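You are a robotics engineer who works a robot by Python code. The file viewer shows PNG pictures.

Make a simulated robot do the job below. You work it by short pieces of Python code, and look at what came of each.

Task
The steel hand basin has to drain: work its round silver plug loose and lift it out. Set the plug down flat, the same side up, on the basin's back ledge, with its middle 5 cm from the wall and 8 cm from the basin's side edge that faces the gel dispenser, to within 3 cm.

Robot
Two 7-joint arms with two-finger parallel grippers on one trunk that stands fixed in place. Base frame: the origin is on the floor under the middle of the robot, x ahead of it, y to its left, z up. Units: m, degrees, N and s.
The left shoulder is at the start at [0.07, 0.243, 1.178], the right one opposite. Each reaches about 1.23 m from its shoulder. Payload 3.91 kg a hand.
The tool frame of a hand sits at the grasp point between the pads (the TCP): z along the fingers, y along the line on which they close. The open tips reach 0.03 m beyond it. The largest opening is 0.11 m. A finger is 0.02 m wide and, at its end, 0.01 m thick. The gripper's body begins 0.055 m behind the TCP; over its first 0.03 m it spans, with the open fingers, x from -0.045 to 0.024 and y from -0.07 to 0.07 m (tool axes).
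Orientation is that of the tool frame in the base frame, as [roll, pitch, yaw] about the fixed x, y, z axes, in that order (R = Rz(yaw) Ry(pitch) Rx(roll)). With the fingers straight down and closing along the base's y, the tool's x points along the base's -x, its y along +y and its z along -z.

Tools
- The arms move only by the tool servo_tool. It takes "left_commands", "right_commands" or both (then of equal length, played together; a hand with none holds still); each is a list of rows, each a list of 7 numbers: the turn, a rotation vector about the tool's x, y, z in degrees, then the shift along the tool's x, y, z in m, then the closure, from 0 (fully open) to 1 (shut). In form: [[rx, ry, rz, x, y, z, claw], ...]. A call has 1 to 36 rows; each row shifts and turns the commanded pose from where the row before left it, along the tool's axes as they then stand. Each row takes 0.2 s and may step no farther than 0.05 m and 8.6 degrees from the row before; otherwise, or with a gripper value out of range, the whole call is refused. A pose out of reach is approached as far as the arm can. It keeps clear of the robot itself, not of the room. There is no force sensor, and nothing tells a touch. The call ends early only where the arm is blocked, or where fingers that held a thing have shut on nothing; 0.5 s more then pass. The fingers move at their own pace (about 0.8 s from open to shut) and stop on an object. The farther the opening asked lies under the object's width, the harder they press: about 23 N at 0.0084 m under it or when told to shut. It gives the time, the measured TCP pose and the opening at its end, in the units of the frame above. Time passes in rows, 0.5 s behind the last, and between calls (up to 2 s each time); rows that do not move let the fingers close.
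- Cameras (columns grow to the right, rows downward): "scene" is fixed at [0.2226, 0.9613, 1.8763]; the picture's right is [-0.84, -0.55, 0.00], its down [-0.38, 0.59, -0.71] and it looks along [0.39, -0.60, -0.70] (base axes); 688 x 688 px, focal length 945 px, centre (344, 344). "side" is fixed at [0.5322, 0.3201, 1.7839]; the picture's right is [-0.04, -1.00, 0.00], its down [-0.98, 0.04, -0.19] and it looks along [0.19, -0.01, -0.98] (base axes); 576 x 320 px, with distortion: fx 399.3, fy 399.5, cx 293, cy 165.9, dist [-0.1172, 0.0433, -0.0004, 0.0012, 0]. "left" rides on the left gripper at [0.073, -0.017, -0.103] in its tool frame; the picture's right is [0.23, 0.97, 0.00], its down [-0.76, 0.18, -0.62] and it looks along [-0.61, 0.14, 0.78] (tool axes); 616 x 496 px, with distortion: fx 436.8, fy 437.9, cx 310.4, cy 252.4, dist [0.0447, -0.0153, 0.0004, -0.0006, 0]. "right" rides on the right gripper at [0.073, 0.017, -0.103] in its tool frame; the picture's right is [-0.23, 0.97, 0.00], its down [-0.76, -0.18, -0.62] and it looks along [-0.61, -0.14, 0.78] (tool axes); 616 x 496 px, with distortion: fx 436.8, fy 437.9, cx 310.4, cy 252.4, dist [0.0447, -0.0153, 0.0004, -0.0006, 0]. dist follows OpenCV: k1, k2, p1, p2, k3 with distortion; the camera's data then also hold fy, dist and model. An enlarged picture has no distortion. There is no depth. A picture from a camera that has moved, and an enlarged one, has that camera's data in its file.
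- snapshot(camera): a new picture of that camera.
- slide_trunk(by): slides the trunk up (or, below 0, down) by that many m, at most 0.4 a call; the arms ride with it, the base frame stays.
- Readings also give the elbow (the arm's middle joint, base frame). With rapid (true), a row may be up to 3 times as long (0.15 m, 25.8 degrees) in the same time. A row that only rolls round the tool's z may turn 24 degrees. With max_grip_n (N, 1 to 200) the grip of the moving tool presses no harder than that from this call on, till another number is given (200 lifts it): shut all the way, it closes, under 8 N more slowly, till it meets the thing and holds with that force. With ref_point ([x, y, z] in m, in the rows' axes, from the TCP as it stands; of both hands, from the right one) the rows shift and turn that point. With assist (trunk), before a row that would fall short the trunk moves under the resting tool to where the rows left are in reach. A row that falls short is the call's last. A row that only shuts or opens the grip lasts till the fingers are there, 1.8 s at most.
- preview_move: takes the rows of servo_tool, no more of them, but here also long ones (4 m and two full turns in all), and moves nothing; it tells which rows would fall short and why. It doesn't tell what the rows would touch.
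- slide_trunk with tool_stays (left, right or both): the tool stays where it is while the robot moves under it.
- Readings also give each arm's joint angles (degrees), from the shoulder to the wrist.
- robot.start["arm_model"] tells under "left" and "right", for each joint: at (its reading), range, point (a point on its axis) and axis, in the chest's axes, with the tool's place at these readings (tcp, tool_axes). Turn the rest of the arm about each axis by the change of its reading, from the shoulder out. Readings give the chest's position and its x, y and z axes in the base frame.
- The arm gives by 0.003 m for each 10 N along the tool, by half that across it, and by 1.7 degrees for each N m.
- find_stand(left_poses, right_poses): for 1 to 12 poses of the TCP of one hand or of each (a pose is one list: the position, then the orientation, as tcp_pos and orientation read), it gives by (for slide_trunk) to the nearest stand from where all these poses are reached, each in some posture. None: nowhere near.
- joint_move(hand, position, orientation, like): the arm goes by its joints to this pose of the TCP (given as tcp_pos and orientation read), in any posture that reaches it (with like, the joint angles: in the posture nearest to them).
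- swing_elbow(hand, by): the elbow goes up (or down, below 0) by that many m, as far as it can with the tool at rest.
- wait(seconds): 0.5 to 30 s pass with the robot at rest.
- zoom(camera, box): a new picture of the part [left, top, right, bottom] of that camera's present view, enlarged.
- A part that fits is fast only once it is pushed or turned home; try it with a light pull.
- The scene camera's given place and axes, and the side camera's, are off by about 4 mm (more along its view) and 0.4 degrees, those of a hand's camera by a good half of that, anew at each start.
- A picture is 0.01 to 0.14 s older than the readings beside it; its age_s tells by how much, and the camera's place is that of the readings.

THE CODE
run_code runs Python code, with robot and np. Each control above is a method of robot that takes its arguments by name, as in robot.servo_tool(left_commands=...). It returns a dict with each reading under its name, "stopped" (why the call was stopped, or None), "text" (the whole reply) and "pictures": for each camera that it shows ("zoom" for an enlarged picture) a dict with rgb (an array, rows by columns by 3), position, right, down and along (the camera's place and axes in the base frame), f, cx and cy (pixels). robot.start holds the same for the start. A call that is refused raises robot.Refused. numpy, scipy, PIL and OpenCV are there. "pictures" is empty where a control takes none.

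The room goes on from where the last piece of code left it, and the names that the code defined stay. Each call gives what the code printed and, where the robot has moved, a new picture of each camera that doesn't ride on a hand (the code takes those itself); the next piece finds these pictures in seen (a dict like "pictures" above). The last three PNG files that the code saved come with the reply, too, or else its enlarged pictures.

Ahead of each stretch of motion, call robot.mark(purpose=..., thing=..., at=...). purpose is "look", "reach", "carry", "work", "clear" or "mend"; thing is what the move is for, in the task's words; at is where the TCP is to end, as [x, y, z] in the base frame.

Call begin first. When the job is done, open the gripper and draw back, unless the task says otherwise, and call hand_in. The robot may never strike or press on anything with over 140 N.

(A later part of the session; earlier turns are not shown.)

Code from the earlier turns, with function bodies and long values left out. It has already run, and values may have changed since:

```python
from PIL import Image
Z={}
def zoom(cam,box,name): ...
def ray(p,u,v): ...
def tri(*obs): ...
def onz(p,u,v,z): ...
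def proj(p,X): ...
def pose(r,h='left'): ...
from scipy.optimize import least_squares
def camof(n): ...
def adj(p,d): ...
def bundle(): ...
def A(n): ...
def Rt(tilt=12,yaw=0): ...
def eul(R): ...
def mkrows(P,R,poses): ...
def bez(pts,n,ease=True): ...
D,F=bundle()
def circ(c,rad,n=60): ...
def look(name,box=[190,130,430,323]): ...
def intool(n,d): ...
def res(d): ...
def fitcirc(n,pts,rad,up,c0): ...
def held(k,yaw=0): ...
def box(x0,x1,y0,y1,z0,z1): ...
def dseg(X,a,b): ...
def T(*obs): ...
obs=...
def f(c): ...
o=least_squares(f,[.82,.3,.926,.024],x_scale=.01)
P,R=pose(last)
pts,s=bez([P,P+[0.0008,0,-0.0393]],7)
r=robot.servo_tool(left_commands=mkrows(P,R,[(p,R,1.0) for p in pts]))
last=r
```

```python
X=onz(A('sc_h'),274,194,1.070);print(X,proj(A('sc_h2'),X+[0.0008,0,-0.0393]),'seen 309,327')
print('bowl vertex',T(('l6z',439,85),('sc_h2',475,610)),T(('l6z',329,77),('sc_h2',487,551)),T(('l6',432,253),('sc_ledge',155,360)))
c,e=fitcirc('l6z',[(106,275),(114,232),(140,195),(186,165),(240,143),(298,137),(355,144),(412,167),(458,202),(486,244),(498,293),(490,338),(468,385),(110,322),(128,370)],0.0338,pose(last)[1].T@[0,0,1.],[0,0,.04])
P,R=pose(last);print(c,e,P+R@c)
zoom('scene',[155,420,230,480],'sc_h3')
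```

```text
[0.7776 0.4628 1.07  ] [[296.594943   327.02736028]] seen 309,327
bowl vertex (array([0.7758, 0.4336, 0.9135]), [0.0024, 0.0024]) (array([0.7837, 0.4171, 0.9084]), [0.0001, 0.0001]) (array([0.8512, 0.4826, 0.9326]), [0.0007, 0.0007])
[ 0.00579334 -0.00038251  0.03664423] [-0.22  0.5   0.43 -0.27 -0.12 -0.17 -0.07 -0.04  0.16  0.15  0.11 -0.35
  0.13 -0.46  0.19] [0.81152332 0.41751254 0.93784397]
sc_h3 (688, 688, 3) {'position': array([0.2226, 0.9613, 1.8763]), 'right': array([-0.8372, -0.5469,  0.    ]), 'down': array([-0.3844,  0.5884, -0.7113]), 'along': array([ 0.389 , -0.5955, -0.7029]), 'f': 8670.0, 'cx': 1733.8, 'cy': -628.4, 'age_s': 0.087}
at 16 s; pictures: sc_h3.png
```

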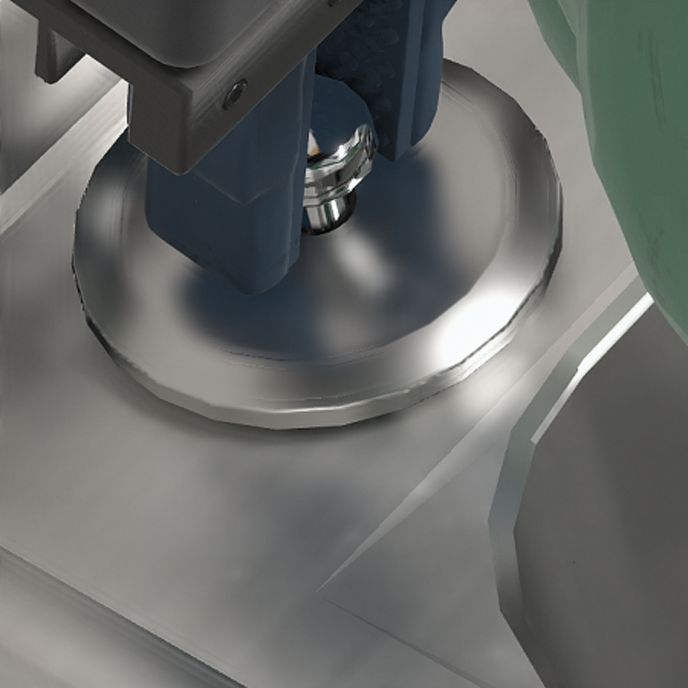

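```python
print([onz(A('l6z'),*uv,.929) for uv in((439,85),(329,77))],[onz(A('sc_h2'),*uv,.929) for uv in((487,551),(475,610),(481,664))])
P,R=pose(last)
r=robot.servo_tool(left_commands=mkrows(P,R,[(P+np.array([0.001,0.001,-0.0048])*f,R,1.0) for f in(.45,.85,1)]));last=r;print(r['text'])
look('l7',[160,0,470,250])
zoom('scene',[155,420,230,480],'sc_h4')
```

```text
[array([0.7718, 0.4309, 0.929 ]), array([0.7746, 0.4152, 0.929 ])] [array([0.7718, 0.4286, 0.929 ]), array([0.7641, 0.4421, 0.929 ]), array([0.7542, 0.4524, 0.929 ])]
time_s: 16.3
left_tcp_pos: [0.8112, 0.4197, 0.9738]
left_orientation: [179.9, 12.1, -180.0]
left_opening: 0.0189
left_joint angles: [-49.2, 131.4, 30.9, 102.2, 103.5, -51.3, 39.1]
left_elbow: [0.3712, 0.6354, 1.3951]
right_tcp_pos: [0.7128, 0.0854, 1.1323]
right_orientation: [-179.9, 0.0, -180.0]
right_opening: 0.1099
right_joint angles: [81.6, 15.8, -62.9, 100.2, 85.4, -115.6, 81.3]
right_elbow: [0.5949, -0.3593, 1.1186]
left joints allow a turn about the tool's z of: [210.0, -140.0]
trunk travel left (down, up): [-0.623, 0.317]
chest position: [0.0112, 0.0029, 1.1757]
chest axes: [[1.0, 0.0, -0.0095], [0.0, 1.0, -0.0027], [0.0095, 0.0027, 1.0]]
l7z (500, 616, 3) {'position': array([0.7189, 0.402 , 1.0605]), 'right': array([-0.2222,  0.974 , -0.0461]), 'down': array([0.6137, 0.1764, 0.7696]), 'along': array([ 0.7577,  0.1428, -0.6369]), 'f': 872.7, 'cx': 298.7, 'cy': 500.6, 'age_s': 0.081}
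sc_h4 (688, 688, 3) {'position': array([0.2226, 0.9613, 1.8763]), 'right': array([-0.8372, -0.5469,  0.    ]), 'down': array([-0.3844,  0.5884, -0.7113]), 'along': array([ 0.389 , -0.5955, -0.7029]), 'f': 8670.0, 'cx': 1733.8, 'cy': -628.4, 'age_s': 0.103}
at 16 s; pictures: scene, side, l7.png, l7z.png, sc_h4.png
```

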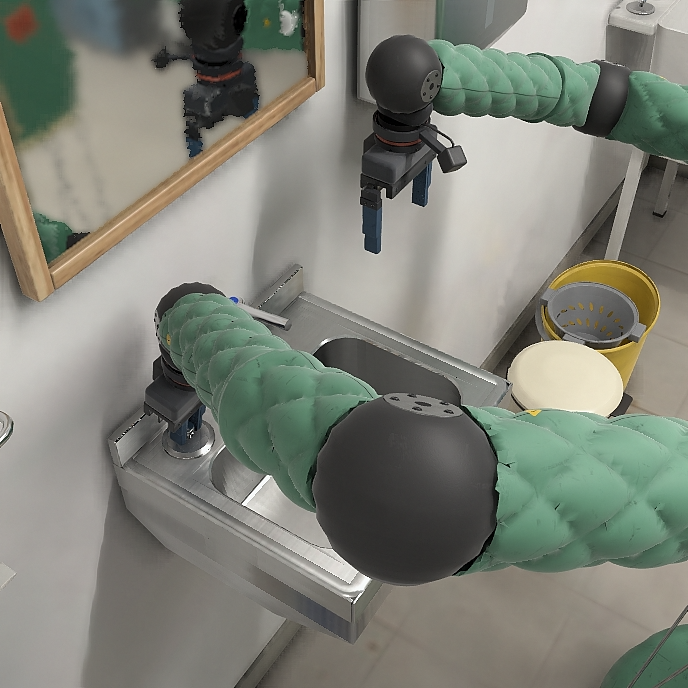

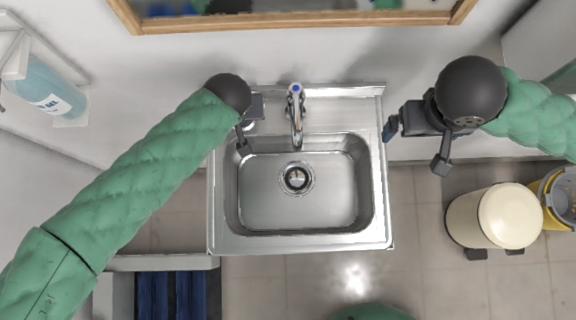

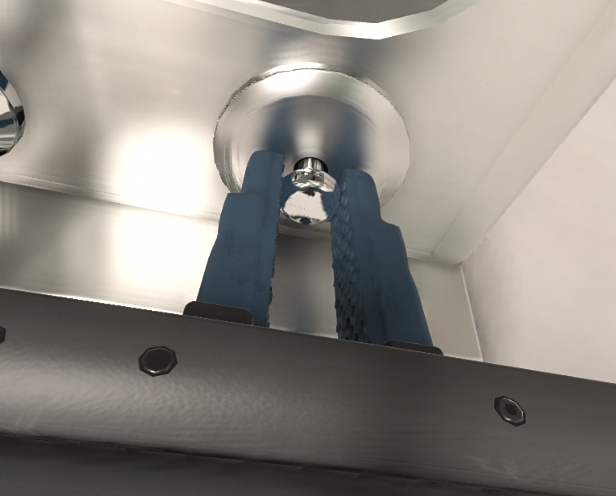

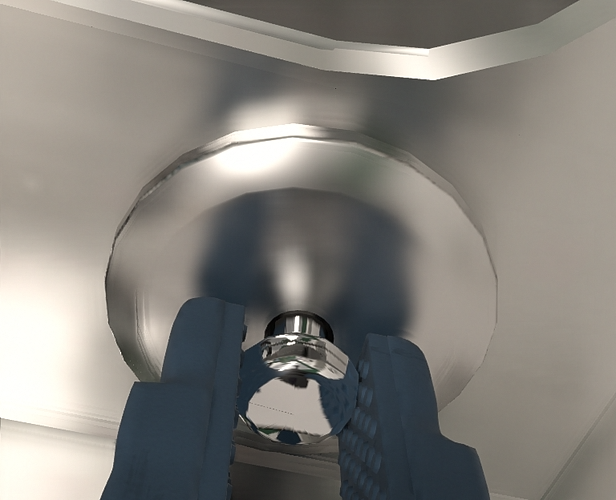

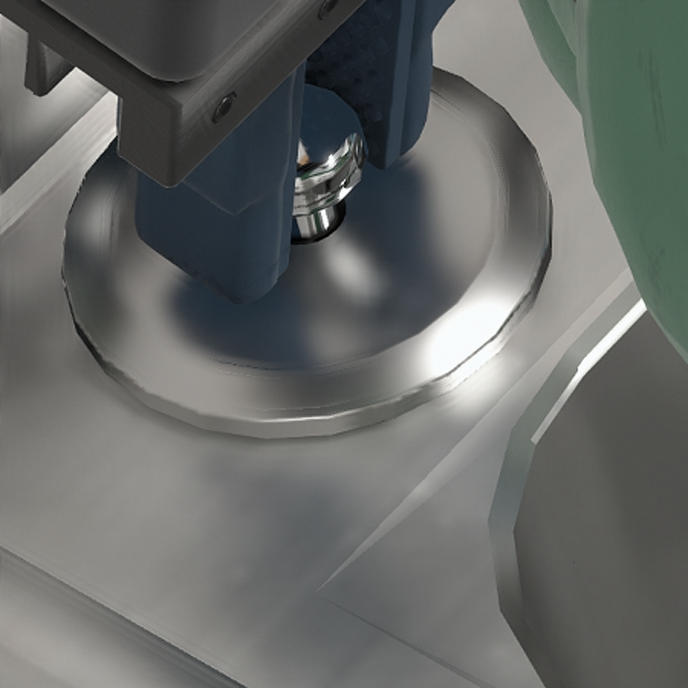

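```python
P,R=pose(last);E=np.array([0.68,0.50,1.12])
robot.mark(purpose='clear',thing='round silver plug',at=E.tolist())
Pa=P+[0,0,0.0022]
pts,s=bez([Pa,Pa+[-0.008,0,0.08],Pa+[-0.04,0.01,0.13],E],12)
poses=[(Pa,R,0.9),(Pa,R,0.6)]+[(p,R,0.6*(1-min(1,max(0,x-0.1)*1.5))) for p,x in zip(pts,s)]
rows=mkrows(P,R,poses);rows[1][:6]=[0]*6
pv=robot.preview_move(left_commands=rows)['text'];print(pv)
if 'every row' in pv:
    r=robot.servo_tool(left_commands=rows);last=r;print(r['text'])
    zoom('side',[195,80,315,147],'sd_f')
    zoom('scene',[129,368,244,483],'sc_f')
    p=robot.snapshot(camera='left')['pictures']['left'];Z['l8']=p;Image.fromarray(p['rgb']).save('l8.png')
```

```text
every row is in reach
time_s: 19.6
left_tcp_pos: [0.6818, 0.5014, 1.1167]
left_orientation: [179.8, 12.1, 179.9]
left_opening: 0.1098
left_joint angles: [-24.1, 113.6, 25.7, 114.0, 102.2, -71.0, 34.2]
left_elbow: [0.196, 0.7327, 1.3758]
right_tcp_pos: [0.7133, 0.0859, 1.132]
right_orientation: [-179.9, 0.0, -180.0]
right_opening: 0.1099
right_joint angles: [81.6, 15.9, -62.9, 100.1, 85.4, -115.5, 81.1]
right_elbow: [0.5954, -0.3621, 1.1162]
left joints allow a turn about the tool's z of: [200.0, -160.0]
trunk travel left (down, up): [-0.623, 0.317]
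chest position: [0.0099, 0.0048, 1.1765]
chest axes: [[1.0, -0.0001, -0.0088], [0.0001, 1.0, -0.0042], [0.0088, 0.0042, 1.0]]
sd_f (320, 576, 3) {'position': array([0.5322, 0.3201, 1.7839]), 'right': array([-0.0379, -0.9993,  0.    ]), 'down': array([-0.9815,  0.0373, -0.1878]), 'along': array([ 0.1876, -0.0071, -0.9822]), 'f': 1876.1, 'cx': 469.3, 'cy': 408.5, 'age_s': 0.093}
sc_f (688, 688, 3) {'position': array([0.2226, 0.9613, 1.8763]), 'right': array([-0.8372, -0.5469,  0.    ]), 'down': array([-0.3844,  0.5884, -0.7113]), 'along': array([ 0.389 , -0.5955, -0.7029]), 'f': 5654.4, 'cx': 1286.3, 'cy': -143.6, 'age_s': 0.1}
at 20 s; pictures: scene, side, sd_f.png, sc_f.png, l8.png
```

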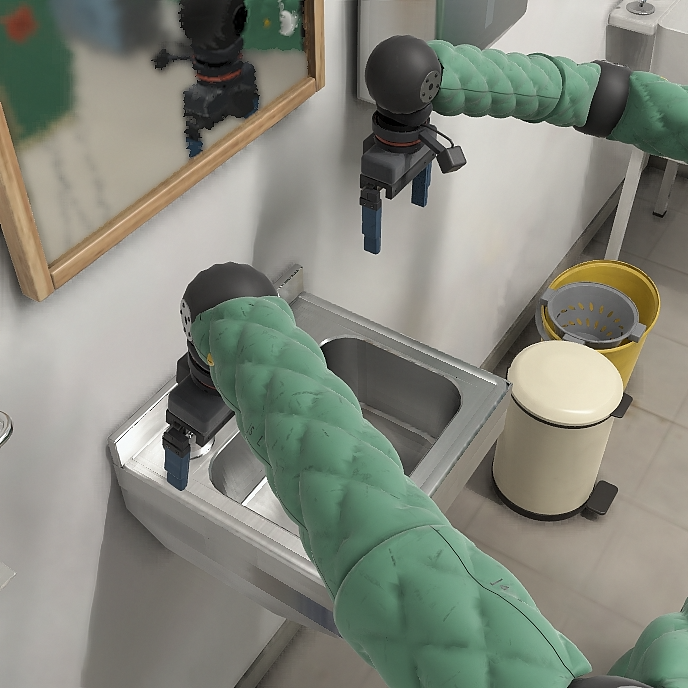

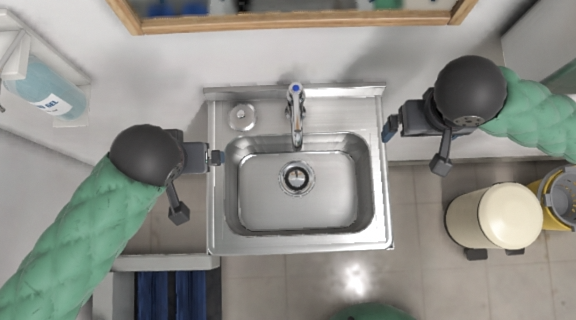

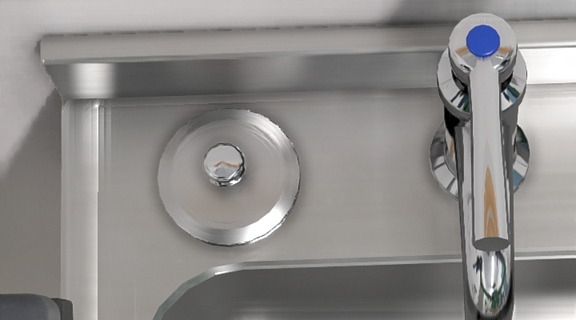

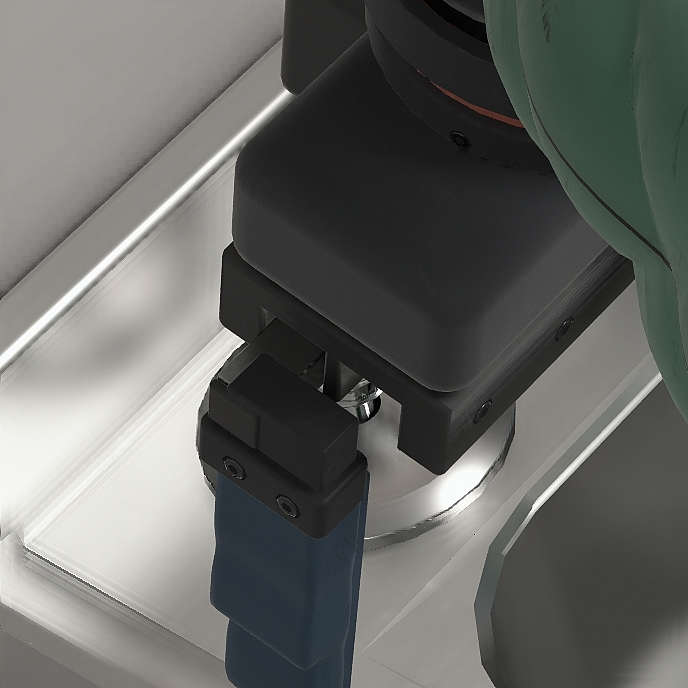

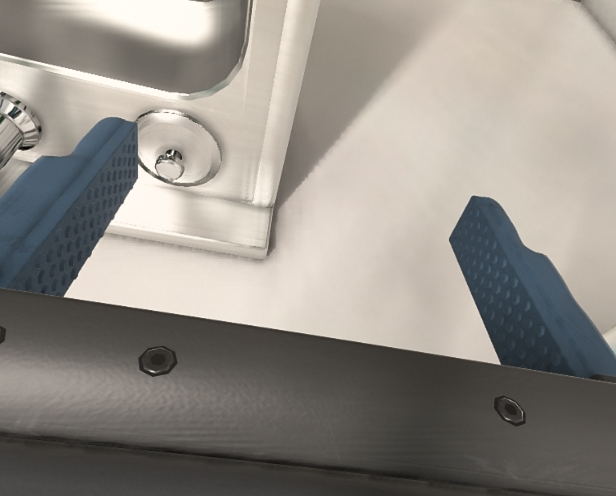

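```python
c=onz(A('sd_f'),229,176,.937);k=T(('sd_f',224,161),('l8',169,168))
print(c,k,'from wall',.8696-c[0],'from side edge',.4995-c[1])
print('tap lever now',onz(A('sd_f'),491,244,1.0804),'start',F['lever'])
```

```text
[0.8138 0.4192 0.937 ] (array([0.8166, 0.4198, 0.9508]), [0.0, 0.0]) from wall 0.05580000000000007 from side edge 0.08029999999999998
tap lever now [0.735  0.3005 1.0804] start [0.73510644 0.30015801 1.0804004 ]
at 20 s; pictures: none, as the robot has not moved
```

Request:
hand_in()

```text
Handed in.
```

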